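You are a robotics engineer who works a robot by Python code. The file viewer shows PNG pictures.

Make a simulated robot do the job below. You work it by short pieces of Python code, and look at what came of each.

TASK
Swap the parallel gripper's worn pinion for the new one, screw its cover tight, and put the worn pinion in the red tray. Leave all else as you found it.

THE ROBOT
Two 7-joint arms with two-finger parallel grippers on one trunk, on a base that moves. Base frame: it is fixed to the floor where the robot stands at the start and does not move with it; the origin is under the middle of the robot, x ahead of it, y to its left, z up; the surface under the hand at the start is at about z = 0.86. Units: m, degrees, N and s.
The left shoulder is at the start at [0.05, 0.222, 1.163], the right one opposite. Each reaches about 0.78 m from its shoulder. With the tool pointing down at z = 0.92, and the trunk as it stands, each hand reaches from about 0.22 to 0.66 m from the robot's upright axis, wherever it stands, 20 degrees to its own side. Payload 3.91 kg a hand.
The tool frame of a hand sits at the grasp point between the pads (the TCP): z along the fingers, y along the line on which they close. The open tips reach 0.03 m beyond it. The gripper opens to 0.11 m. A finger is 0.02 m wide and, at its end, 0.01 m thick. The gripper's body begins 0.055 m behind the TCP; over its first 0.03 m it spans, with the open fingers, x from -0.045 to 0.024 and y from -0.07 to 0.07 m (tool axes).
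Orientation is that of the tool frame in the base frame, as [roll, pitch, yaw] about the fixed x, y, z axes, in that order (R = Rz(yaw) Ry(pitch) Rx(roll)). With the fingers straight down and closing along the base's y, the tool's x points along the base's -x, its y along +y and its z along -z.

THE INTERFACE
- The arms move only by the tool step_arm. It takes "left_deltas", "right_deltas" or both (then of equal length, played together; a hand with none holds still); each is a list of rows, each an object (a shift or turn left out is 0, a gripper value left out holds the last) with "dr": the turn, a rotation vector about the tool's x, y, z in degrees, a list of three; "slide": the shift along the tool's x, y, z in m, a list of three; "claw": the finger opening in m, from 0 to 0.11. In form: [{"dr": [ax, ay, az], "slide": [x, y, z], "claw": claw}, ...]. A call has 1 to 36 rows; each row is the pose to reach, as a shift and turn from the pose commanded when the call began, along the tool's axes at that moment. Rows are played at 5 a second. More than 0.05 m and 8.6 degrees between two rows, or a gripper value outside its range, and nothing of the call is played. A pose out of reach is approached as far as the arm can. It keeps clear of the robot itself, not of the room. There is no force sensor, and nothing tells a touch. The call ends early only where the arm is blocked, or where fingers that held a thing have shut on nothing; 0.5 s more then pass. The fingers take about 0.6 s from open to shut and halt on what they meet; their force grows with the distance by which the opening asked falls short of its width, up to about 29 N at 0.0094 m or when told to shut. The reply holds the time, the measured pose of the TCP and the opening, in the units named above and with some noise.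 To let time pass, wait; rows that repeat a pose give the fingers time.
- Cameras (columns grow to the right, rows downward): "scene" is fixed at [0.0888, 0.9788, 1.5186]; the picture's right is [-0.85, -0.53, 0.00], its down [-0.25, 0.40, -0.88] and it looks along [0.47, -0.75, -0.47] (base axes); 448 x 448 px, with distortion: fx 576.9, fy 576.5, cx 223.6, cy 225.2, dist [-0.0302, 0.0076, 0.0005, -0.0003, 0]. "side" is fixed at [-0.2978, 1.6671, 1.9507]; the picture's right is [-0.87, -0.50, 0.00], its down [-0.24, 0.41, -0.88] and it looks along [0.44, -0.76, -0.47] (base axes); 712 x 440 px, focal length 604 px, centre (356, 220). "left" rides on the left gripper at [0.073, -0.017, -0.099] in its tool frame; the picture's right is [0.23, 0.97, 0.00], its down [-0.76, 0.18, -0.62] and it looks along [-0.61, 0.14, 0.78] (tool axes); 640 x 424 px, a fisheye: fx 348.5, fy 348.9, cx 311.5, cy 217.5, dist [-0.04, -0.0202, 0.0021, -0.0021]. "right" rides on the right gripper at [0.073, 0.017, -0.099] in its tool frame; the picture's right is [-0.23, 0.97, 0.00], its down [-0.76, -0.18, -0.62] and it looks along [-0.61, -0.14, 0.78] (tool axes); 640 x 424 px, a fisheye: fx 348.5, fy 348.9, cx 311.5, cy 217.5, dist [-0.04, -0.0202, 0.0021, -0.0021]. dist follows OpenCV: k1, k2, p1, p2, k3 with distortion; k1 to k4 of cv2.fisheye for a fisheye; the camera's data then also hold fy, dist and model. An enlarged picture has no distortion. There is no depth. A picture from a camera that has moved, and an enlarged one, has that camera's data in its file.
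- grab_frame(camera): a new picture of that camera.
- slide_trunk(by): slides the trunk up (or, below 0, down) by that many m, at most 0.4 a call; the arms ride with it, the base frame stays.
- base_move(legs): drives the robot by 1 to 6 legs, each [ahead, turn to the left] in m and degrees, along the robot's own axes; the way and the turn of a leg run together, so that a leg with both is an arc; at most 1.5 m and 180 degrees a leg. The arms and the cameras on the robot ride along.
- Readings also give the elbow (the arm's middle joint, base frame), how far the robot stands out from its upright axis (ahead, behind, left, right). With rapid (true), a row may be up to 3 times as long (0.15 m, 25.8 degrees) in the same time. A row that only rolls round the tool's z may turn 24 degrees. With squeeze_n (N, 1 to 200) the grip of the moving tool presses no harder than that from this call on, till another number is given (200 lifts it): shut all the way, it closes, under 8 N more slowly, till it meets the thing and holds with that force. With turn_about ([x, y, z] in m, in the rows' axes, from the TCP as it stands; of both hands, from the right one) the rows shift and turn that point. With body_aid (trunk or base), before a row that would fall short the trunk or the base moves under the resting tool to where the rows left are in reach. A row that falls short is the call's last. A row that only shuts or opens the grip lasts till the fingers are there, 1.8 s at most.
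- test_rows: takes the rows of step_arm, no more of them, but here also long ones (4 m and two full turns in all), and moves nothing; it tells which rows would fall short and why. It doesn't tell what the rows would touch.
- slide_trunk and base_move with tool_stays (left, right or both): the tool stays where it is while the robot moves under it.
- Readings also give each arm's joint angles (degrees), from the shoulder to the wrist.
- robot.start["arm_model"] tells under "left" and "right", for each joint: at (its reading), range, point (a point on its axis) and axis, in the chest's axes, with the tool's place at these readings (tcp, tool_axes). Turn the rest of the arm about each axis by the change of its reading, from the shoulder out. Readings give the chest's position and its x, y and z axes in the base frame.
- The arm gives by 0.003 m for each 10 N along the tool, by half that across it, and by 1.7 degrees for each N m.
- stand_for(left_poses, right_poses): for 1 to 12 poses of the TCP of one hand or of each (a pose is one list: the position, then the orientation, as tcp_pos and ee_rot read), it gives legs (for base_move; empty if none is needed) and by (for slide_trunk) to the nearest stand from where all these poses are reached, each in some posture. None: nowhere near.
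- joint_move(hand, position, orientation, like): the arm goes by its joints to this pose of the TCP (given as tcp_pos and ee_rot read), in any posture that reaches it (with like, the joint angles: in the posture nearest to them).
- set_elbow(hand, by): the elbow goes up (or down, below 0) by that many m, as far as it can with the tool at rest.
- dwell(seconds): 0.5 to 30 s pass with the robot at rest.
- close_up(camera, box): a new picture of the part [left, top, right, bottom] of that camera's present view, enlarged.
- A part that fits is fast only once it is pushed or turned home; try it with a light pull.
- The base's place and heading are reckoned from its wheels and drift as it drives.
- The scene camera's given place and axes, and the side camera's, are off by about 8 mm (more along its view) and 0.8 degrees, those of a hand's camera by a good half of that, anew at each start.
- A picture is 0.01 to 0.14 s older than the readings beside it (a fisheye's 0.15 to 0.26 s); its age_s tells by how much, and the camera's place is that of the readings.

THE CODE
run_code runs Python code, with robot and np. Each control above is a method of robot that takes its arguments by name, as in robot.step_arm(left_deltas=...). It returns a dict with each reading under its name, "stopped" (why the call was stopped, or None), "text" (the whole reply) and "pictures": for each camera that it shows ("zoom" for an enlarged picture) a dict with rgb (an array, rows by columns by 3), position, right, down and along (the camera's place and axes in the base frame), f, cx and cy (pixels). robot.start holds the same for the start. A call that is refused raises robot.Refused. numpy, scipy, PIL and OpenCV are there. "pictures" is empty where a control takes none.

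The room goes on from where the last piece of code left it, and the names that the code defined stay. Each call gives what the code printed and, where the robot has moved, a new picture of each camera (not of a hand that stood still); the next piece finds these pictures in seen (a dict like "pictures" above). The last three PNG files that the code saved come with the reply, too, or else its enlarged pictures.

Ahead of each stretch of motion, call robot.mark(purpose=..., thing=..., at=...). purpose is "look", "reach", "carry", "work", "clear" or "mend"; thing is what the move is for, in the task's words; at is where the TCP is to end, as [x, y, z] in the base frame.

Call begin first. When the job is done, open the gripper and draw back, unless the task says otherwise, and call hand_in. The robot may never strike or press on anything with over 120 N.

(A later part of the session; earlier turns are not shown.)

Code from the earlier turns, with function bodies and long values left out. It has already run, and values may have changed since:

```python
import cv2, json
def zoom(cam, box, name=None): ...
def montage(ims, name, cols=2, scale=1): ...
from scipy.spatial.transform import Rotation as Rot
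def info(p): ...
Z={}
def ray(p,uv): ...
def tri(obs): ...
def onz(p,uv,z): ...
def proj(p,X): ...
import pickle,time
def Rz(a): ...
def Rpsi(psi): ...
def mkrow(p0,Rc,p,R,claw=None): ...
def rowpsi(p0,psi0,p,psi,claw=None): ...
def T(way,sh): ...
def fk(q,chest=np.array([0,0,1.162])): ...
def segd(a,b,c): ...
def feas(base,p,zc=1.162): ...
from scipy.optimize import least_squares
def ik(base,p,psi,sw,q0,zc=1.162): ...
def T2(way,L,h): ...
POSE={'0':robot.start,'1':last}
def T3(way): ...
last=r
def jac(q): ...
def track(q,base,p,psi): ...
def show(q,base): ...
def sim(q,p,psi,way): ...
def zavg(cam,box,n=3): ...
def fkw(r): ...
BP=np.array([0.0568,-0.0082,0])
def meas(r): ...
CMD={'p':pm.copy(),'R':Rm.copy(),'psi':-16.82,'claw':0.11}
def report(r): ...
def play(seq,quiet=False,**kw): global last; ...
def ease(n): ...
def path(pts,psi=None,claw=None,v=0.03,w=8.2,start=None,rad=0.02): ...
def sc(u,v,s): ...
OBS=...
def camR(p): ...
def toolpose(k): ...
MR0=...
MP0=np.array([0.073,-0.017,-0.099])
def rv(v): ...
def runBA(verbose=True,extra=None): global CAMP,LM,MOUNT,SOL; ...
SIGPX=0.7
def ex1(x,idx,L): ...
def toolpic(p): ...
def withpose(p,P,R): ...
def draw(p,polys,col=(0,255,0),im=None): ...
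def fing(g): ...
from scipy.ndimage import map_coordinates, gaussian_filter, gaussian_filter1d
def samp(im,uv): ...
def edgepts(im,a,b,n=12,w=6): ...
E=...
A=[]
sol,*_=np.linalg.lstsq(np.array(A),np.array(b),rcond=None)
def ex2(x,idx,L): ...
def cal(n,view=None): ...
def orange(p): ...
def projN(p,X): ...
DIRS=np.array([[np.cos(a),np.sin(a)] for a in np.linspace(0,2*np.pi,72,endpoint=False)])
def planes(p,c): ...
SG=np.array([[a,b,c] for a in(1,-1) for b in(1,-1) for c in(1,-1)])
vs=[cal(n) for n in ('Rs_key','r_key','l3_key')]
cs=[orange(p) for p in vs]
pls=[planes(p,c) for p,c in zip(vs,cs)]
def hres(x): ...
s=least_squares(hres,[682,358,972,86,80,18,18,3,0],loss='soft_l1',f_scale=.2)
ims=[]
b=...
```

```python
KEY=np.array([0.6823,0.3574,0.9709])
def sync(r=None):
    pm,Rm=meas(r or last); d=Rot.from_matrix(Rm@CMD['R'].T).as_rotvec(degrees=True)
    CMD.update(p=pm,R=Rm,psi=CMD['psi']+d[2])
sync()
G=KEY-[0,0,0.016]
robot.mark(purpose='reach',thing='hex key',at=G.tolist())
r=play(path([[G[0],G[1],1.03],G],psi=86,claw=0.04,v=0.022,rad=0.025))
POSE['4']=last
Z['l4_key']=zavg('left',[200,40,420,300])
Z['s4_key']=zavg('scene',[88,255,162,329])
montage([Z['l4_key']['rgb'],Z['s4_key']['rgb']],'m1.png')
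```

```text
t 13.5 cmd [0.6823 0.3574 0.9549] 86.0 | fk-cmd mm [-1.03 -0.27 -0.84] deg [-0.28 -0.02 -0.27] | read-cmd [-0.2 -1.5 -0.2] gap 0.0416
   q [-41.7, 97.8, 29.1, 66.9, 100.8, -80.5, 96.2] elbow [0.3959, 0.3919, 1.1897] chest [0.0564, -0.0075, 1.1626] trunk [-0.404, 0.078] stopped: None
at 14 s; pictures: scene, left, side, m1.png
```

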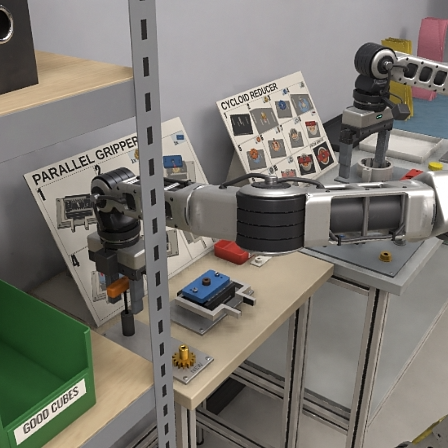

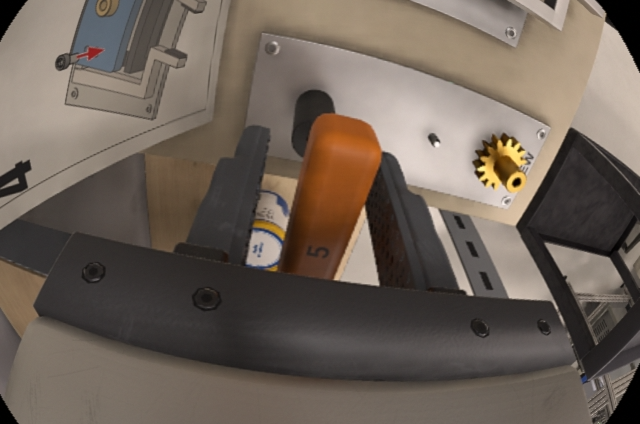

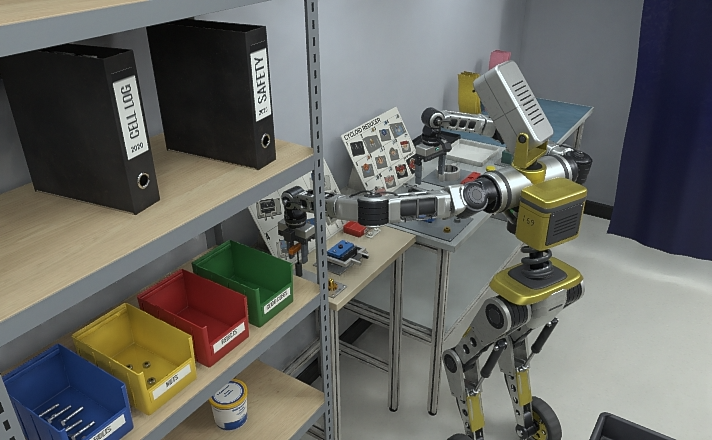

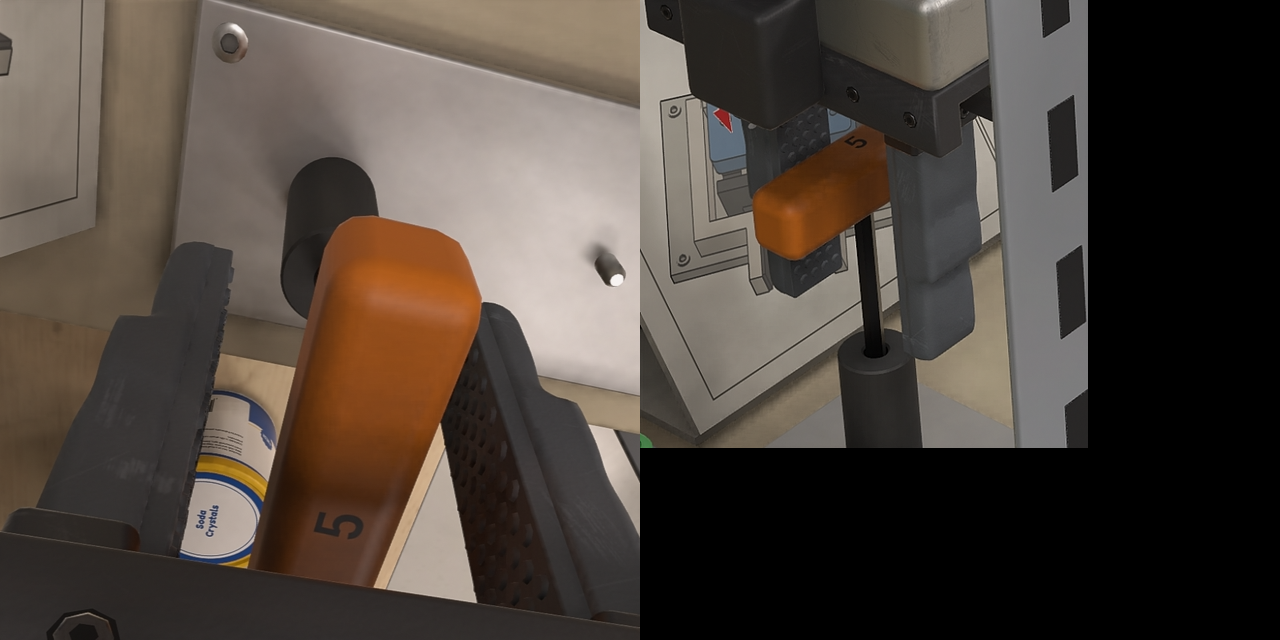

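```python
Z['l4_new']=zavg('left',[465,115,560,215])
Z['l4_g']=zavg('left',[485,8,540,60])
def lpic(p,P,R): return withpose(p,P+R@MOUNT[0],R@MOUNT[1])
def rect(p,c,half,res=0.0001,yaw=0):
    """top view about c: picture's right = -y, up = +x (turned by yaw)"""
    n=int(round(half/res)); a=np.arange(-n,n+1)*res; U,V=np.meshgrid(a,a)
    X=np.stack([-V,-U,0*U],-1)@Rz(yaw).T+c
    uv=projN(p,X).astype(np.float32); return cv2.remap(p['rgb'],uv[...,0],uv[...,1],cv2.INTER_CUBIC)
from scipy.optimize import minimize
def circ(p,c,rr,search=0.002,arc=None):
    """centre of concentric level circles with radii about rr; returns pixel, centre, radii, score"""
    im=gaussian_filter(p['rgb'].astype(float),(0.7,0.7,0)); th=np.linspace(0,2*np.pi,60,endpoint=False) if arc is None else np.radians(np.linspace(arc[0],arc[1],50))
    D=np.stack([np.cos(th),np.sin(th),0*th],-1); px=np.linalg.norm(c-p['position'])/p['f']; h=max(0.00015,0.8*px)
    def score(x,hh=h):
        cc=c+[x[0]/1000,x[1]/1000,0]; t=0
        for r_ in x[2:]:
            t+=np.sqrt(np.linalg.norm(samp(im,projN(p,cc+D*(r_/1000+hh)))-samp(im,projN(p,cc+D*(r_/1000-hh))),axis=1)+4).mean()
        return -t
    g=np.arange(-search*1000,search*1000+.01,0.33); r0=[r_*1000 for r_ in rr]
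    u0=np.round(projN(p,c)).astype(int); 
    best=min(((score(np.array([a,b]+r0),1.7*h),a,b) for a in g for b in g))
    x0=np.array([best[1],best[2]]+r0); s=minimize(score,x0,method='Nelder-Mead',options=dict(initial_simplex=np.vstack([x0,x0+0.15*np.eye(len(x0))]),xatol=0.005,fatol=1e-3))
    cc=c+[s.x[0]/1000,s.x[1]/1000,0]; return projN(p,cc),cc,s.x[2:],-s.fun
def samp(im,uv):
    uv=np.asarray(uv); x=np.clip(uv[...,0],0,im.shape[1]-1.001); y=np.clip(uv[...,1],0,im.shape[0]-1.001); i=y.astype(int); j=x.astype(int); a=(y-i)[...,None]; b=(x-j)[...,None]
    return im[i,j]*(1-a)*(1-b)+im[i+1,j]*a*(1-b)+im[i,j+1]*(1-a)*b+im[i+1,j+1]*a*b
P4,R4=meas(last); ims=[]
for n,ls in (('l4_key',['kBR']),('l4_new',['kFR','kFL','new']),('l4_g',['gFL'])):
    p=lpic(Z[n],P4,R4); im=p['rgb'].copy(); o={}
    for l in ls:
        uv,c,rr,sco=circ(p,LM[l],[0.0018] if l!='new' else [0.0033,0.008]); print(l,uv,projN(p,LM[l]),(c-LM[l])*1000,rr,sco); o[l]=tuple(uv)
        im=draw(p,[[c+r_/1000*np.array([np.cos(t),np.sin(t),0]) for t in np.linspace(0,6.3,40)] for r_ in rr],im=im)
    OBS[n]=('left','4',o); ims.append(im)
montage(ims,'m1.png',cols=3)
```

```text
kBR [230.5818  41.7427] [227.305   48.4139] [-0.6121 -1.421   0.    ] [1.894] 6.357842648625572
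kFR [475.0139 187.0872] [471.2973 188.5712] [-0.3782 -0.2775  0.    ] [2.0386] 13.183122269294943
kFL [220.4963 518.6809] [218.2537 519.7938] [-0.2484 -0.2698  0.    ] [2.0035] 13.589722739735446
new [281.7704 430.2636] [283.1248 435.0385] [ 0.6154 -0.6708  0.    ] [3.2474 7.9923] 20.108693749807337
gFL [264.5069 363.6342] [255.876  369.9965] [-0.4929 -0.5665  0.    ] [2.0276] 14.833806469471194
at 14 s; pictures: m1.png
```

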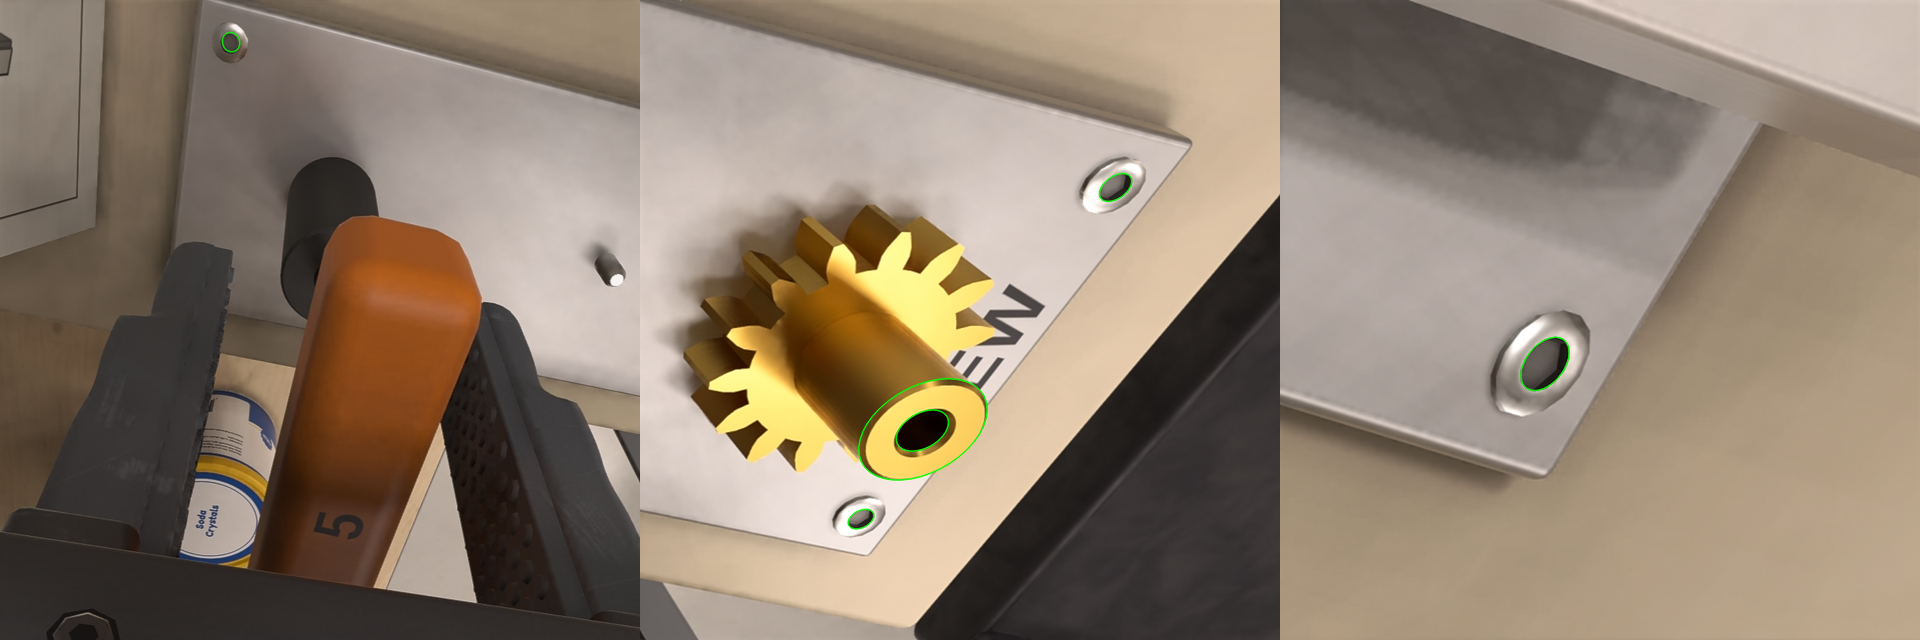

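```python
OBS['l4_key'][2]['key5']=(338.5,526)
runBA(True,ex2); print(MOUNT[0])
def tool_from_cam(P,R): Rt=R@MOUNT[1].T; return P-Rt@MOUNT[0],Rt
Pt,Rt=tool_from_cam(*CAMP[('left','4')][:2])
vs=[cal(n) for n in ('Rs_key','r_key','l3_key')]; pls=[planes(p,c) for p,c in zip(vs,cs)]
s=least_squares(hres,[682,358,972,86,80,18,18,3,0],loss='soft_l1',f_scale=.2); print(s.x,np.std(s.fun)); KEY=s.x[:3]/1000
print('handle in tool',Rt.T@(KEY-Pt)*1000,'5:',Rt.T@(LM['key5']-Pt)*1000,'hold',Rt.T@(LM['hold']-Pt)*1000,'tip',Rt.T@(KEY-[0,0,.1]-Pt)*1000)
print(Pt,Rot.from_matrix(Rt@Rpsi(86).T).as_rotvec(degrees=True))
print('5 direct',onz(toolpic(Z['l4_key']),(338.5,526),(Rt.T@(LM['key5']-Pt))[2])*1000)
```

```text
cost 42.95961251737106
l_new  new [0.3 0.4] kFR [-0.3 -0.2] kFL [ 0.1 -0. ]
l_hold  h1 [ 0.1 -0.1] h2 [-0.2  0.1]
r_new  new [-1.8 -0.5] kFR [ 1. -0.] kFL [ 0.3 -0. ]
r_key  hold [-0.  -0.2] key5 [-0.5 -0.5] kBR [0.3 0.6]
r_hold  h1 [-0.2 -0.1] h2 [0.1 0.2]
l1_grip  dR [0.2 0.2] sR [ 0.2 -0.1] worn [-0.4 -0.3] sL [-0.3 -0.2]
l1_all  gFR [-0.1 -0.1] gFL [-0.6  0.8] gBR [0.1 0.4] gBL [0.3 0.2]
l1_new  kFR [ 0.4 -0.5] kFL [ 0.7 -0.1] new [-0.3  0.6]
l2_grip  dR [-0.  -0.2] sR [-0.1 -0.2] worn [0.1 0.2] sL [-0.2 -0.2]
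l2_all  gFR [0.4 0. ] gFL [-0.1  0.3] gBR [-0.1 -0.4] gBL [0.5 0.5]
l2_new  kFR [ 0.1 -0.5] kFL [-0.5 -0.1] new [-0.3  0.3]
l2_hold  h1 [0.1 0.3]
r2_grip  dR [-0.3 -0.1] sR [ 0.4 -0.3] worn [0.3 0.2] sL [-0.3  0.2] dL [0.  0.4] kBR [-0.  -0.3]
r2_hold  h2 [ 0.  -0.2]
Rs_grip  sL [-0.1 -0.1] sR [-0.7 -1.2] worn [-0.2  0.4] dL [-0.3 -0.1] dR [ 0.1 -0.1] gFL [0.3 0. ]
Rs_key  hold [-0.1 -0.1] key5 [0.9 0.2] kBL [-0.  0.]
Rs_new  new [0.  1.6] kFR [ 0.1 -0.4] kFL [-0.3 -0.5] gFL [0.5 0.1]
s1_hold  h2 [ 0.2 -0. ] h1 [0.2 0.5]
l3_grip  sL [-0.1  0.3] dL [0.3 0.1] gBL [ 0.3 -0.4] gFL [0.9 0.5]
l3_key  kBR [ 0.3 -1.3] key5 [-0.9  0.3]
l3_new  kFR [-1.3 -0.2]
l4_key  kBR [-0.5  0.6] key5 [0.2 0.3]
l4_new  kFR [-0.1 -0.6] kFL [-0.  -0.4] new [0.6 0.8]
l4_g  gFL [-0.3 -0. ]
mL [-5.266 -1.956  1.803 -0.228  0.003  0.211] +- [0.38  0.25  0.298 0.071 0.094 0.137]
mR [ 2.728 -0.013 -2.474 -0.094 -0.635 -0.259] +- [1.098 1.392 1.387 0.127 0.147 0.153]
o0 [-0.159 -1.005 -0.47 ] +- [0.677 0.891 0.078]
o1 [ 0.219  0.003 -0.36 ] +- [0.471 0.637 0.063]
fs [ 0.001 -0.002  0.   ] +- [0.001 0.002 0.002]
('left', '0') [-0.006  0.036 -0.213  0.007 -0.017  0.002] +- [0.293 0.295 0.282 0.042 0.049 0.047]
('left', '1') [-0.016  0.028 -0.365 -0.046  0.009  0.008] +- [0.289 0.29  0.226 0.05  0.047 0.047]
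('left', '2') [-0.093 -0.151  0.494  0.025 -0.012 -0.028] +- [0.28  0.287 0.221 0.043 0.047 0.044]
('left', '3') [ 0.208  0.264  0.366 -0.019  0.05   0.182] +- [0.256 0.27  0.27  0.046 0.055 0.072]
('left', '4') [-0.338 -0.127 -0.176  0.03  -0.018 -0.095] +- [0.273 0.245 0.239 0.047 0.048 0.059]
('right', '0') [-0.694  0.276 -0.275 -0.04  -0.033 -0.033] +- [0.89  0.824 0.836 0.091 0.088 0.08 ]
('right', '2') [ 0.896 -0.276  0.124  0.035  0.007  0.02 ] +- [0.908 0.826 0.837 0.091 0.086 0.08 ]
('scene', '') [-11.202  -9.368  20.721   0.262   0.587  -0.047] +- [2.955 2.494 2.614 0.123 0.164 0.159]
dL [0.6322 0.234  0.9054] [0.33 0.32 0.53]
dR [0.6061 0.1677 0.9054] [0.47 0.31 0.53]
gBL [0.6716 0.2744 0.8662] [0.31 0.41 0.54]
gBR [0.6602 0.1207 0.8662] [0.69 0.45 0.54]
gFL [0.5775 0.2812 0.8662] [0.28 0.27 0.54]
gFR [0.5664 0.1275 0.8662] [0.6  0.32 0.54]
h1 [ 0.6025 -0.0231  0.8716] [0.98 0.56 0.67]
h2 [0.6055 0.0166 0.8715] [0.88 0.5  0.67]
hold [0.682  0.3571 0.9092] [0.58 0.58 0.69]
kBL [0.7147 0.3841 0.8662] [0.72 0.7  0.54]
kBR [0.7101 0.325  0.8662] [0.29 0.49 0.54]
kFL [0.5309 0.3974 0.8662] [0.36 0.32 0.55]
kFR [0.5267 0.3385 0.8662] [0.28 0.3  0.54]
key5 [0.6827 0.3571 0.9807] [0.34 0.53 0.57]
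new [0.5558 0.366  0.8948] [0.31 0.28 0.53]
sL [0.6218 0.2348 0.9109] [0.33 0.3  0.52]
sR [0.6168 0.1669 0.9109] [0.47 0.31 0.52]
worn [0.6191 0.2008 0.9137] [0.41 0.31 0.54]
[ 0.0677 -0.019  -0.0972]
[682.4606 356.9403 970.5512  85.8587  69.728   17.6183  19.3513   4.8041   0.045 ] 0.14792484394152935
handle in tool [  0.5118  -1.0936 -16.3129] 5: [  0.4208  -1.3092 -26.4758] hold [ 0.1441 -0.5912 45.0821] tip [ 0.0534 -0.9786 83.686 ]
[0.6814 0.3575 0.9542] [-0.2667 -0.047  -0.1777]
5 direct [  0.4683  -1.3434 -26.4758]
at 14 s; pictures: none, as the robot has not moved
```

```python
CMD.update(p=np.array([Pt[0],Pt[1],CMD['p'][2]]),R=Rt,psi=85.82)
G=np.array([KEY[0],KEY[1],CMD['p'][2]])
r=play([(G,85.9,0.03),(G,85.9,0.0),(G,85.9,0.0)])
POSE['5']=last; KEYG=(G.copy(),85.9,meas(last))
Z['l5_key']=zavg('left',[200,40,420,300])
Z['s5_key']=zavg('scene',[88,255,162,329])
montage([Z['l5_key']['rgb'],Z['s5_key']['rgb']],'m1.png')
```

```text
t 14.4 cmd [0.6825 0.3569 0.9549] 85.9 | fk-cmd mm [ 0.37 -1.12 -0.42] deg [ 0.08  0.16 -0.15] | read-cmd [ 0.1 -0.9  0.7] gap 0.0174
   q [-42.4, 98.7, 28.9, 66.5, 101.5, -80.2, 96.3] elbow [0.3962, 0.389, 1.1926] chest [0.0565, -0.0076, 1.1626] trunk [-0.404, 0.078] stopped: None
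at 14 s; pictures: scene, left, side, m1.png
```

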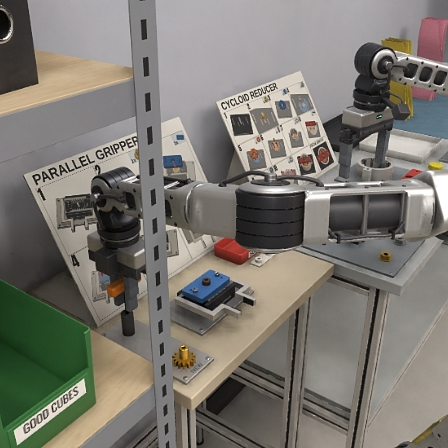

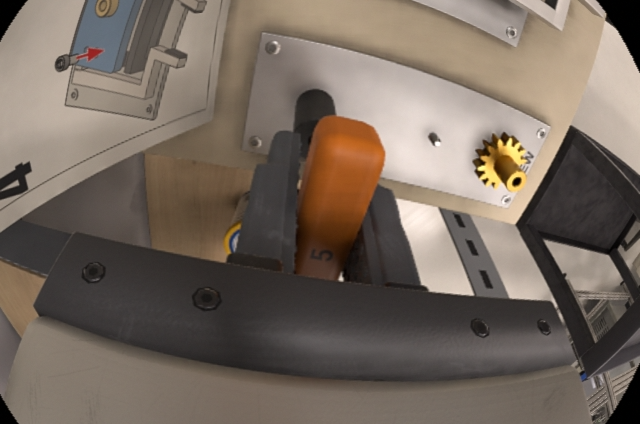

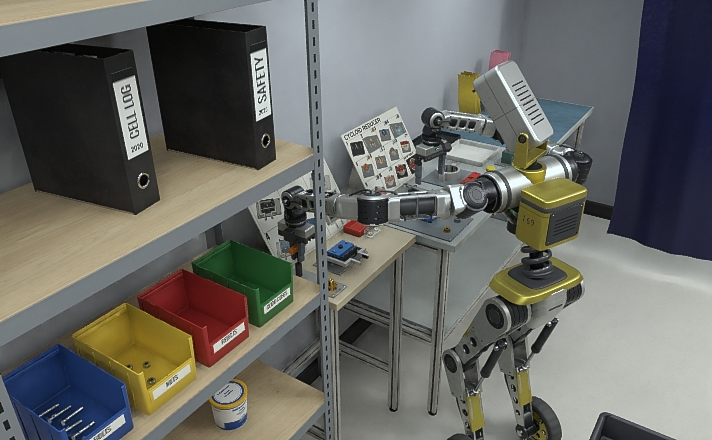

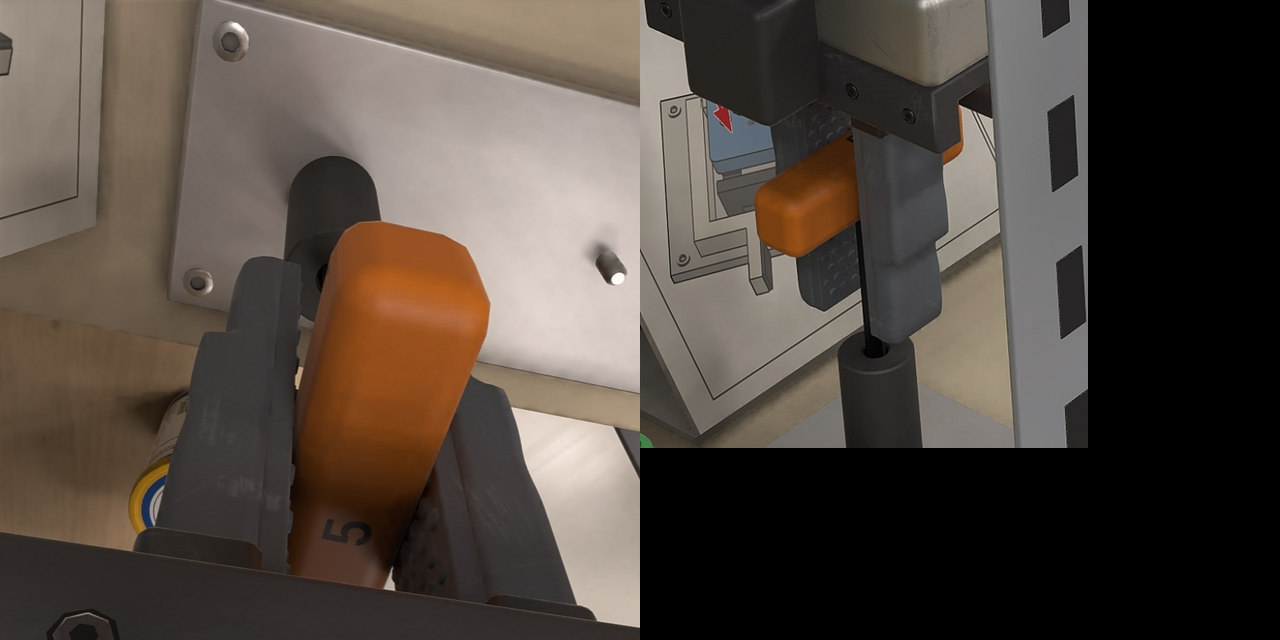

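```python
ims=[]
for n,v,l in (('l3_grip',('left','3'),'sL'),('l1_sL',('left','1'),'sL'),('r2_grip',('right','2'),'sL'),('l1_sR',('left','1'),'sR'),('l2_grip',('left','2'),'sR'),('r2_grip',('right','2'),'sR')):
    ims.append(rect(cal(n,v),LM[l],0.006,0.00003))
montage(ims,'m1.png',cols=3)
def enh(im,g=3.0): return np.clip(im.astype(float)*g,0,255).astype(np.uint8)
a=cv2.resize(enh(Z['Rs_key']['rgb'][150:310,190:270],4),None,fx=5,fy=5,interpolation=cv2.INTER_CUBIC)
b=cv2.resize(enh(Z['r_key']['rgb'][230:390,160:320],4),None,fx=5,fy=5,interpolation=cv2.INTER_CUBIC)
montage([a,b],'m2.png')
for n in ('Rs_key','r_key'):
    p=cal(n); d=KEY-p['position']; az=np.arctan2(d[1],d[0]); e=np.array([np.sin(az),-np.cos(az),0]); s=np.arange(-4,4.01,0.25)
    pr=np.mean([samp(p['rgb'].astype(float),projN(p,np.array([KEY[0],KEY[1],z])+s[:,None]*e/1000)).mean(1) for z in np.linspace(0.92,0.945,40)],0)
    print(n,np.degrees(az)); print(dict(zip(s.tolist(),np.round(pr).astype(int).tolist())))
```

```text
Rs_key -46.774742358845955
{-4.0: 160, -3.75: 159, -3.5: 160, -3.25: 174, -3.0: 139, -2.75: 44, -2.5: 10, -2.25: 20, -2.0: 21, -1.75: 21, -1.5: 21, -1.25: 21, -1.0: 21, -0.75: 23, -0.5: 23, -0.25: 23, 0.0: 23, 0.25: 23, 0.5: 23, 0.75: 22, 1.0: 23, 1.25: 22, 1.5: 17, 1.75: 29, 2.0: 69, 2.25: 84, 2.5: 78, 2.75: 111, 3.0: 152, 3.25: 154, 3.5: 150, 3.75: 149, 4.0: 148}
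r_key 43.555056558969696
{-4.0: 61, -3.75: 61, -3.5: 61, -3.25: 61, -3.0: 61, -2.75: 60, -2.5: 59, -2.25: 51, -2.0: 31, -1.75: 19, -1.5: 19, -1.25: 20, -1.0: 20, -0.75: 20, -0.5: 20, -0.25: 20, 0.0: 19, 0.25: 19, 0.5: 22, 0.75: 29, 1.0: 33, 1.25: 33, 1.5: 33, 1.75: 33, 2.0: 33, 2.25: 32, 2.5: 33, 2.75: 43, 3.0: 56, 3.25: 60, 3.5: 59, 3.75: 59, 4.0: 59}
at 14 s; pictures: m1.png, m2.png
```

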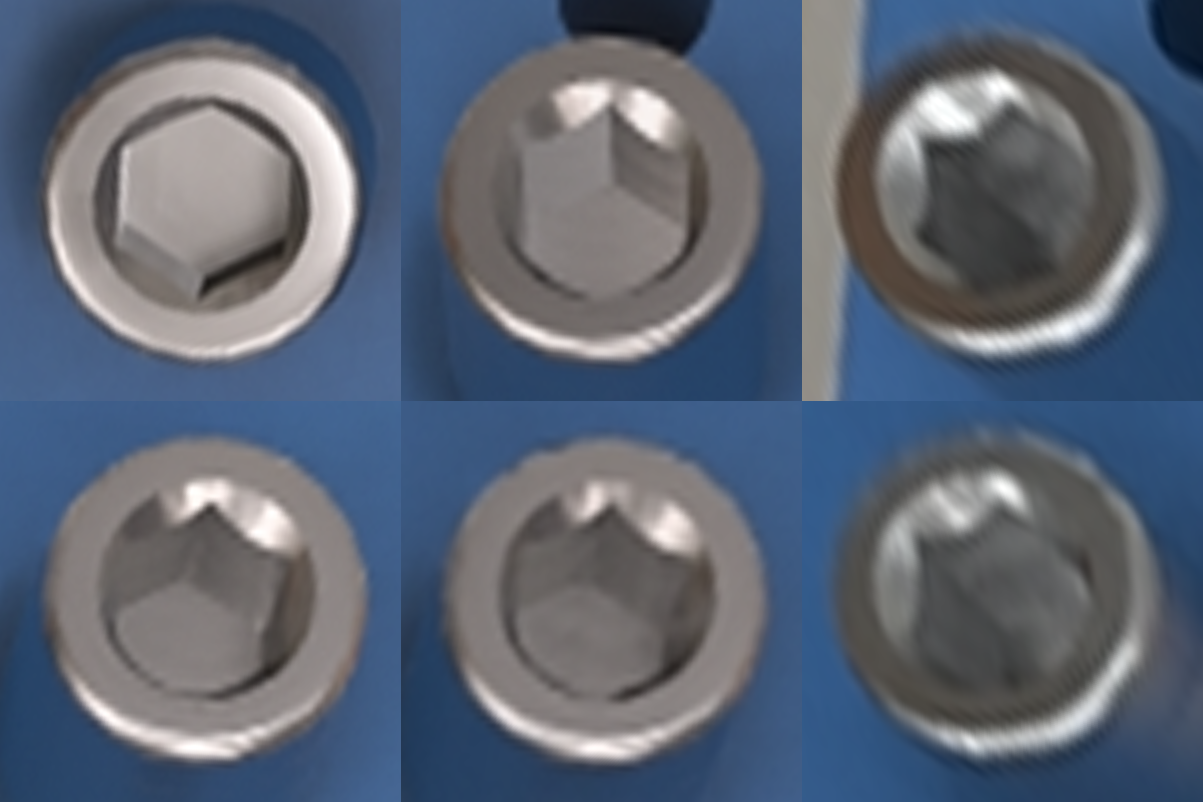

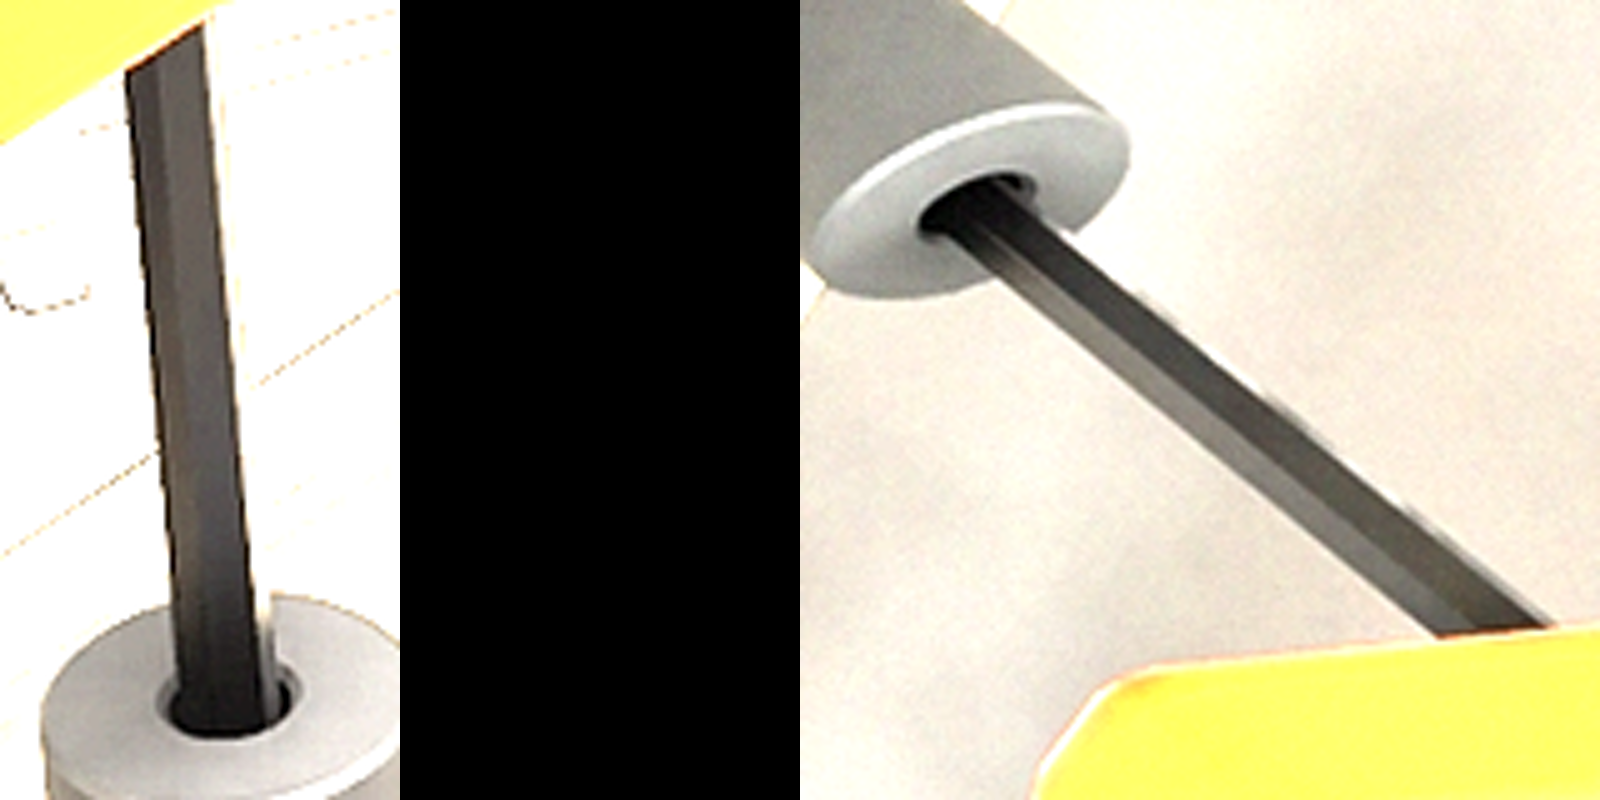

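```python
robot.mark(purpose='carry',thing='hex key to the left cover screw',at=[0.6218,0.2348,1.005])
r=play(path([G+[0,0,0.062]],v=0.02))
POSE['6']=last
Z['l6_key']=zavg('left',[200,40,420,300])
Z['l6_tip']=zavg('left',[285,65,355,135])
Z['s6_key']=zavg('scene',[88,250,162,324])
montage([Z['l6_key']['rgb'],Z['l6_tip']['rgb'],Z['s6_key']['rgb']],'m1.png',cols=3)
```

```text
t 15.9 cmd [0.6825 0.3569 1.0169] 85.9 | fk-cmd mm [ 0.41  0.47 -0.41] deg [ 0.18  0.11 -0.21] | read-cmd [-0.5  0.1  0. ] gap 0.0174
   q [-33.2, 99.1, 30.8, 65.7, 97.9, -90.8, 96.2] elbow [0.3979, 0.3883, 1.2026] chest [0.0564, -0.0075, 1.1626] trunk [-0.404, 0.078] stopped: None
at 16 s; pictures: scene, left, side, m1.png
```

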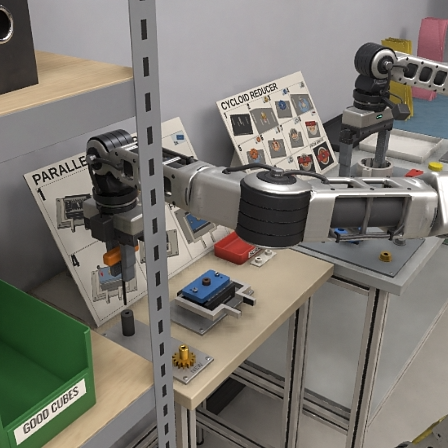

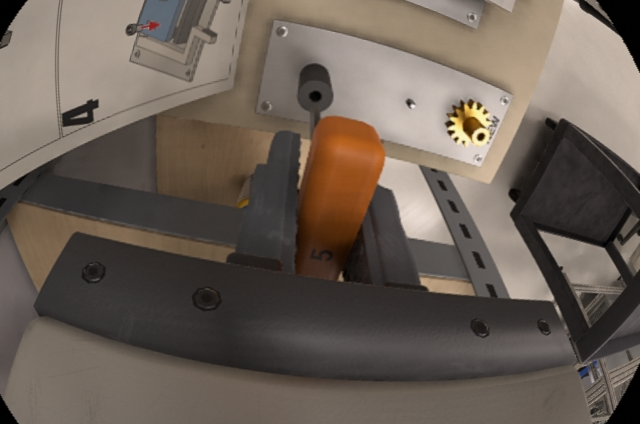

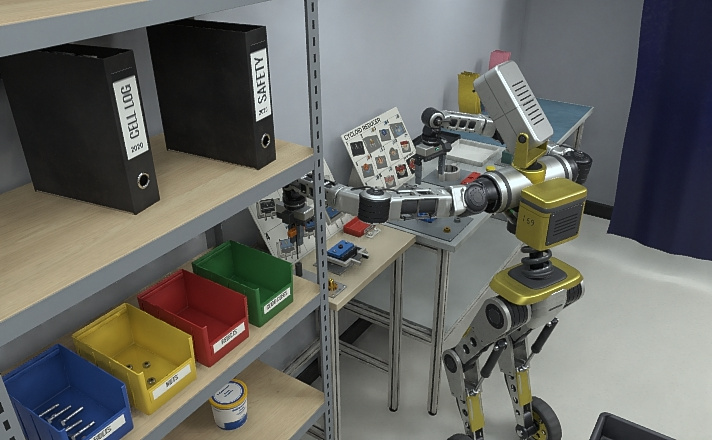

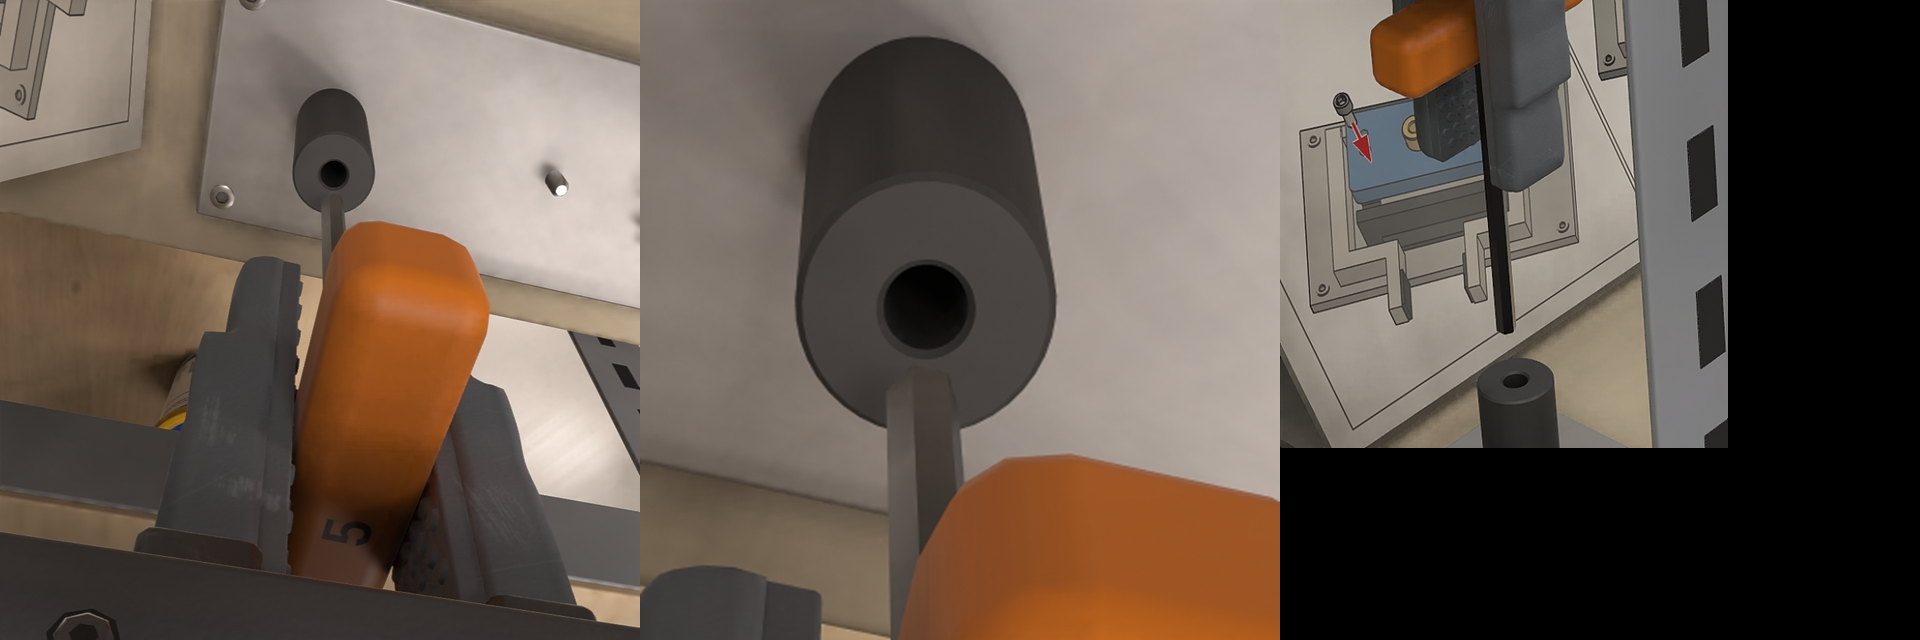

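```python
RAD={l:[0.002] for l in LM if l[0] in 'gk' and l[1] in 'FB'}
RAD.update(hold=[0.0038],new=[0.00325,0.008],sL=[0.0032],sR=[0.0032],dL=[0.0023],dR=[0.0023],h1=[0.0034],h2=[0.0034],worn=[0.0033])
LF=dict(robot.start['pictures']['left'])
def lbox(X,P,R,half=30):
    u,v=proj(lpic(LF,P,R),X)
    if not(8<u<632 and 8<v<416): return None
    u=np.clip(u,half,640-half); v=np.clip(v,half,424-half)
    return [int(u-half),int(v-half),int(u+half),int(v+half)]
def ring(c,r_): return [c+r_*np.array([np.cos(t),np.sin(t),0]) for t in np.linspace(0,2*np.pi,40)]
def localize(ls,tag=None,pic=None,search=0.0015):
    P,R=meas(last); ob=[]; ims=[]
    for l in ls:
        b=lbox(LM[l],P,R)
        if b is None: continue
        z=zoom('left',b); p=lpic(z,P,R); uv,c,rr,sco=circ(p,LM[l],RAD[l],search)
        ok=sco/len(rr)>5.2 and abs(rr[0]-RAD[l][0]*1000)<0.3
        print('  ',l,np.round((c-LM[l])[:2]*1000,2),np.round(rr,2),round(sco,1),'' if ok else 'dropped',end=';')
        if pic:
            q=dict(p); q['rgb']=draw(p,[ring(c,r_/1000) for r_ in rr]); ims.append(rect(q,c,0.01,0.0001))
        if ok:
            ob.append((z,l,uv))
            if tag: Z[f'l{tag}_{l}']=z; OBS[f'l{tag}_{l}']=('left',tag,{l:tuple(uv)}); POSE[tag]=last
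    def pose(x): return P+x[:3]/1000, rv(x[3:])@R
    def f(x): return np.concatenate([x/[.6,.6,.6,.12,.12,.12]]+[(projN(lpic(z,*pose(x)),LM[l])-uv)/1.0 for z,l,uv in ob])
    s=least_squares(f,np.zeros(6),loss='soft_l1',f_scale=2); print('\n visual - fk',np.round(s.x,2),'res',np.round(s.fun[6:],1))
    if pic and ims: montage(ims,pic,cols=len(ims))
    return pose(s.x)
t=time.time()
Pt,Rt=localize(['kBR','kBL','kFR','kFL','hold','new','gFL'],'6','m2.png'); print(time.time()-t)
def hexpts(c,R,r_=0.00289): return [c+R@np.array([r_*np.sin(t),r_*np.cos(t),0]) for t in np.radians(np.arange(0,361,60))]
sp=cal('s6_key',('scene','')); 
X,e=tri([(sp,(226,328.5)),(lpic(Z['l6_tip'],Pt,Rt),(283,395))]); TIP=Rt.T@(X-Pt); print(X,e,TIP)
a=draw(toolpic(Z['l6_tip']),[hexpts(TIP,np.eye(3))]+[[h,h-[0,0,.03]] for h in hexpts(TIP,np.eye(3))[:4]],im=enh(Z['l6_tip']['rgb'],1.8))
b=draw(sp,[hexpts(X,Rt)])
montage([cv2.resize(a[330:530,185:385],None,fx=4,fy=4,interpolation=cv2.INTER_CUBIC),cv2.resize(b[290:390,180:280],None,fx=8,fy=8,interpolation=cv2.INTER_CUBIC)],'m1.png')
```

```text
kBR [ 0.89 -0.  ] [2.08] 9.8 ;   kBL [0.78 0.35] [2.08] 7.6 ;   kFR [-0.98  0.36] [2.04] 14.3 ;   kFL [-0.86  0.91] [2.04] 15.1 ;   hold [ 0.6  -0.13] [3.89] 6.2 ;   new [-0.62  0.42] [3.37 8.05] 20.6 ;   gFL [-0.52 -0.36] [2.05] 12.2 ;
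 visual - fk [-0.93  0.66 -1.9  -0.11 -0.11  0.07] res [ 2.2 -1.5 -0.3 -0.3 -0.3 -1.1  0.3 -0.8 -0.5  3.7  0.3  0.7 -1.3  0.3]
6.390856027603149
[0.6831 0.3576 0.9276] [0.4, 0.4] [ 0.0005 -0.0012  0.087 ]
at 16 s; pictures: m2.png, m1.png
```

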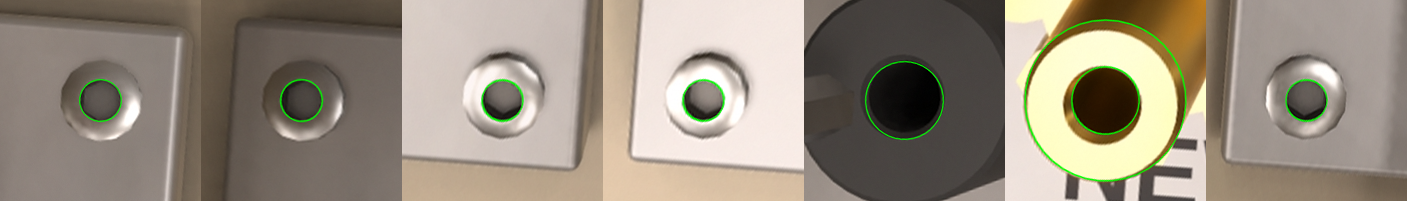

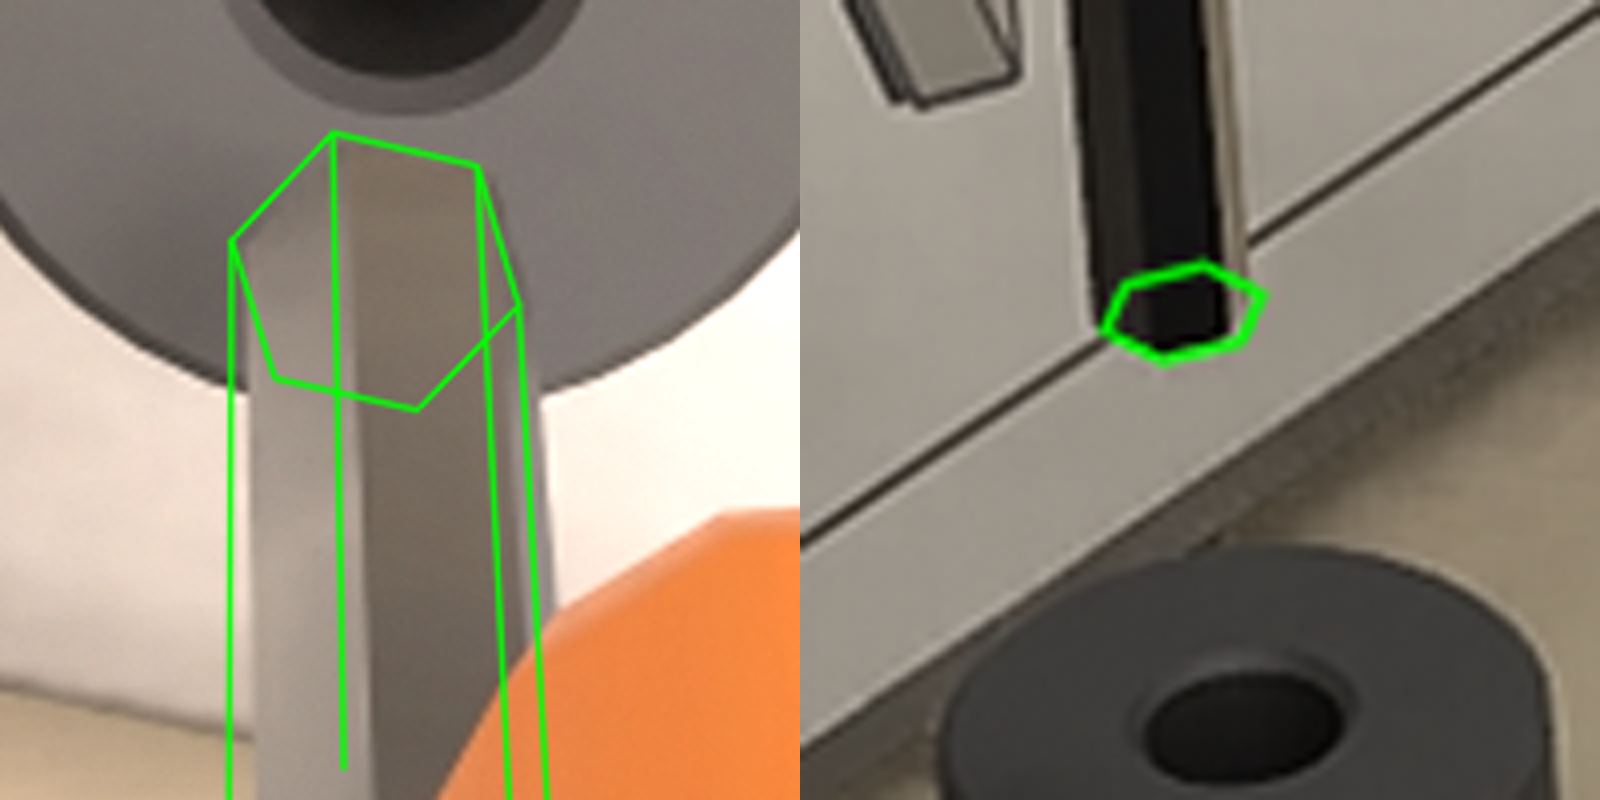

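```python
import inspect
def ex3(x,idx,L): return (MP0*1000+x[idx['mL']][:3]-[68.1,-19.0,-97.2])/[.5,.5,.5]
def runBA(verbose=True,extra=None,fsig=.002,psig=(.4,.07)):
    global LM,CAMP,MOUNT,SOL
    names=sorted({l for _,_,o in OBS.values() for l in o})
    views=sorted({(c,k) for c,k,_ in OBS.values()})
    nom={}
    for n,(c,k,_) in OBS.items(): nom[(c,k)]=toolpose(k) if c=='left' else (np.array(Z[n]['position']),camR(Z[n]))
    idx={}; sig=[]
    def add(n,s): idx[n]=slice(len(sig),len(sig)+len(s)); sig.extend(s)
    add('mL',[4,4,4,.45,.45,.45]); add('mR',[4,4,4,.45,.45,.45]); add('o0',[2,2,.6]); add('o1',[1,1,.3]); add('fs',[fsig]*3)
    for v in views: add(v,[10,10,15,.8,.8,.8] if v[0]=='scene' else [psig[0]]*3+[psig[1]]*3 if v[0]=='left' else [1,1,1,.1,.1,.1])
    npar=len(sig); sig=np.array(sig); x0=list(np.zeros(npar))
    for l in names: x0+=list(1000*LM[l])
    def cams(x):
        out={}
        for v in views:
            c,k=v; P,R=nom[v]; d=x[idx[v]]
            P=P+d[:3]/1000 if c=='left' else P+R@d[:3]/1000; R=rv(d[3:])@R
            if c=='left': m=x[idx['mL']]; P=P+R@(MP0+m[:3]/1000); R=R@MR0@rv(m[3:])
            if c=='right': m=x[idx['mR']]; P=P+R@m[:3]/1000; R=R@rv(m[3:])
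            for o in {'0':['o0','o1'],'1':['o1']}.get(k,[]):
                e=x[idx[o]]; P=Rz(e[2])@(P-BP)+BP+[e[0]/1000,e[1]/1000,0]; R=Rz(e[2])@R
            out[v]=(P,R,1+x[idx['fs']][['left','right','scene'].index(c)])
        return out
    def res(x,pr=False):
        C=cams(x); L={l:x[npar+3*i:npar+3*i+3]/1000 for i,l in enumerate(names)}; out=[x[:npar]/sig]
        for n,(c,k,o) in OBS.items():
            P,R,fs=C[(c,k)]; p=Z[n]; s=''
            for l,uv in o.items():
                v=R.T@(L[l]-P); e=p['f']*fs*v[:2]/v[2]+[p['cx'],p['cy']]-uv; out.append(e/(1.5 if l in('key5','hold','new') else SIGPX)); s+=f' {l} {np.round(e,1)}'
            if pr: print(n,s)
        for grp in ([l for l in names if l[0] in 'gk' and l[1] in 'FB'],['sL','sR'],['dL','dR'],['h1','h2']):
            zz=np.array([L[l][2] for l in grp]); out.append((zz-zz.mean())/0.00005)
        if extra: out.append(extra(x,idx,L))
        return np.concatenate(out)
    s=least_squares(res,np.array(x0),x_scale='jac'); x=s.x
    cov=np.sqrt(np.diag(np.linalg.inv(s.jac.T@s.jac)))
    LM.update({l:x[npar+3*i:npar+3*i+3]/1000 for i,l in enumerate(names)}); CAMP=cams(x); m=x[idx['mL']]; MOUNT=(MP0+m[:3]/1000,MR0@rv(m[3:])); SOL={k:x[v] for k,v in idx.items()}
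    d=lambda a,b:round(float(np.linalg.norm(LM[a]-LM[b])*1000),2)
    print('cost',s.cost,'dims',d('gFL','gFR'),d('gFL','gBL'),d('kFR','kBR'),d('kFR','kFL'),d('sL','sR'),d('h1','h2'),'fs',SOL['fs'],'mount',MOUNT[0],m[3:])
    if verbose:
        if verbose>1: res(x,True)
        for k,v in idx.items(): print(k,np.round(x[v],3),'+-',np.round(cov[v],3))
        for i,l in enumerate(names): print(l,LM[l],np.round(cov[npar+3*i:npar+3*i+3],2))
runBA(False,ex3,fsig=.02); runBA(False,ex3,fsig=.0005,psig=(1.5,.25)); runBA(2,ex3,fsig=.0005,psig=(.6,.12))
```

```text
cost 46.83553130933916 dims 154.84 94.65 184.91 59.33 68.43 40.14 fs [-0.0016 -0.0066 -0.0006] mount [ 0.0677 -0.0191 -0.0972] [-0.2196 -0.0727  0.2102]
cost 23.02750795830331 dims 155.27 94.92 185.41 59.53 68.57 40.08 fs [-0.     -0.0001  0.    ] mount [ 0.068  -0.0191 -0.0972] [-0.1721 -0.0024  0.0945]
cost 34.015657844094335 dims 154.94 94.7 185.02 59.39 68.44 40.03 fs [-0.     -0.0001  0.    ] mount [ 0.0678 -0.0191 -0.0972] [-0.1976 -0.0499  0.1684]
l_new  new [-0.1  0.4] kFR [-0.2 -0.1] kFL [0.2 0.1]
l_hold  h1 [ 0.2 -0.1] h2 [-0.2  0.1]
r_new  new [-2.5 -0.5] kFR [ 0.6 -0.1] kFL [-0.  -0.2]
r_key  hold [-1.3 -0.3] key5 [-0.3 -0.6] kBR [0.4 0.5]
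r_hold  h1 [-0.2 -0. ] h2 [0.2 0.1]
l1_grip  dR [0.3 0.2] sR [ 0.1 -0.1] worn [-0.3 -0.3] sL [-0.  -0.3]
l1_all  gFR [-0.3 -0. ] gFL [-0.8  0.8] gBR [0.  0.4] gBL [0.1 0.1]
l1_new  kFR [ 0.2 -0.3] kFL [0.5 0. ] new [-0.8  0.7]
l2_grip  dR [-0.1 -0.2] sR [-0.2 -0.2] worn [0.1 0.2] sL [ 0.  -0.2]
l2_all  gFR [0.3 0. ] gFL [-0.3  0.4] gBR [-0.  -0.4] gBL [0.4 0.5]
l2_new  kFR [ 0.2 -0.3] kFL [-0.1 -0. ] new [-0.4  0.5]
l2_hold  h1 [0.  0.2]
r2_grip  dR [-0.3 -0.1] sR [ 0.2 -0.2] worn [0.3 0.2] sL [-0.2  0.1] dL [0.1 0.3] kBR [-0.  -0.3]
r2_hold  h2 [ 0.1 -0.1]
Rs_grip  sL [-0. -0.] sR [-0.6 -1.1] worn [-0.1  0.4] dL [-0.1 -0.1] dR [ 0.1 -0. ] gFL [0.2 0.2]
Rs_key  hold [ 0.8 -0.5] key5 [1.  0.1] kBL [-0.   0.3]
Rs_new  new [0.1 1.6] kFR [-0.1 -0.2] kFL [-0.4 -0.3] gFL [0.4 0.2]
s1_hold  h2 [ 0.1 -0.1] h1 [0.1 0.5]
l3_grip  sL [-0.2  0.1] dL [0.2 0.1] gBL [ 0.3 -0.2] gFL [0.9 0.2]
l3_key  kBR [-0.2 -0.4] key5 [-0.8  1. ]
l3_new  kFR [-0.6 -0.1]
l4_key  kBR [-0.5  0.5] key5 [ 0.  -0.3]
l4_new  kFR [-0.1 -0.1] kFL [-0.  -0.1] new [0.6 0.4]
l4_g  gFL [0.1 0. ]
l6_kBR  kBR [ 0.3 -0.1]
l6_kBL  kBL [-0.  -0.1]
l6_kFR  kFR [ 0.  -0.4]
l6_kFL  kFL [ 0.1 -0.3]
l6_hold  hold [-0.2  0.5]
l6_new  new [0.3 1.3]
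l6_gFL  gFL [-0.4  0.3]
mL [-5.159 -2.106  1.832 -0.198 -0.05   0.168] +- [0.418 0.422 0.492 0.089 0.116 0.149]
mR [ 0.779  0.393 -3.558 -0.144 -0.642 -0.253] +- [1.693 1.494 1.369 0.124 0.147 0.161]
o0 [-0.8   -0.591 -0.458] +- [1.049 1.171 0.12 ]
o1 [ 0.048 -0.343 -0.351] +- [0.683 0.778 0.091]
fs [-0. -0.  0.] +- [0. 0. 0.]
('left', '0') [-0.017  0.149  0.444  0.037 -0.046 -0.015] +- [0.558 0.556 0.459 0.081 0.108 0.094]
('left', '1') [ 0.09  -0.07   0.728  0.107 -0.033  0.   ] +- [0.53  0.555 0.321 0.085 0.099 0.094]
('left', '2') [-0.065 -0.43  -0.173 -0.007 -0.031  0.037] +- [0.498 0.494 0.31  0.074 0.099 0.067]
('left', '3') [-0.137 -0.307  0.073 -0.143  0.022 -0.251] +- [0.4   0.405 0.364 0.097 0.084 0.068]
('left', '4') [ 0.578  0.384  0.429  0.011 -0.068  0.145] +- [0.38  0.383 0.377 0.09  0.084 0.066]
('left', '6') [-0.532  0.272 -1.589  0.025 -0.078  0.088] +- [0.398 0.401 0.337 0.093 0.092 0.064]
('right', '0') [-0.584  0.247 -0.342 -0.052 -0.023 -0.003] +- [0.841 0.833 0.824 0.083 0.088 0.086]
('right', '2') [ 0.633 -0.222  0.119  0.025  0.017 -0.007] +- [0.84  0.833 0.833 0.084 0.088 0.085]
('scene', '') [-11.104  -9.585  16.008  -0.407   0.141  -0.489] +- [2.782 1.898 3.507 0.085 0.102 0.173]
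dL [0.6326 0.2335 0.9048] [0.48 0.49 0.98]
dR [0.6064 0.1669 0.9048] [0.58 0.62 0.98]
gBL [0.6722 0.2741 0.8652] [0.54 0.52 1.13]
gBR [0.6609 0.1195 0.8652] [0.83 0.84 1.13]
gFL [0.5777 0.2809 0.8652] [0.41 0.42 1.13]
gFR [0.5666 0.1263 0.8652] [0.69 0.79 1.13]
h1 [ 0.6028 -0.025   0.8708] [1.09 1.29 1.12]
h2 [0.6058 0.0149 0.8708] [0.99 1.13 1.12]
hold [0.6827 0.3568 0.9083] [0.55 0.56 1.06]
kBL [0.7155 0.3845 0.8652] [0.67 0.67 1.13]
kBR [0.7111 0.3251 0.8652] [0.62 0.57 1.13]
kFL [0.5308 0.3978 0.8652] [0.52 0.56 1.13]
kFR [0.5266 0.3385 0.8652] [0.45 0.46 1.13]
key5 [0.6833 0.3573 0.9805] [0.55 0.62 0.83]
new [0.5559 0.3661 0.8939] [0.45 0.48 1.04]
sL [0.6221 0.2343 0.9102] [0.47 0.48 0.96]
sR [0.6171 0.1661 0.9102] [0.59 0.62 0.96]
worn [0.6194 0.2002 0.9131] [0.53 0.54 0.96]
at 16 s; pictures: none, as the robot has not moved
```

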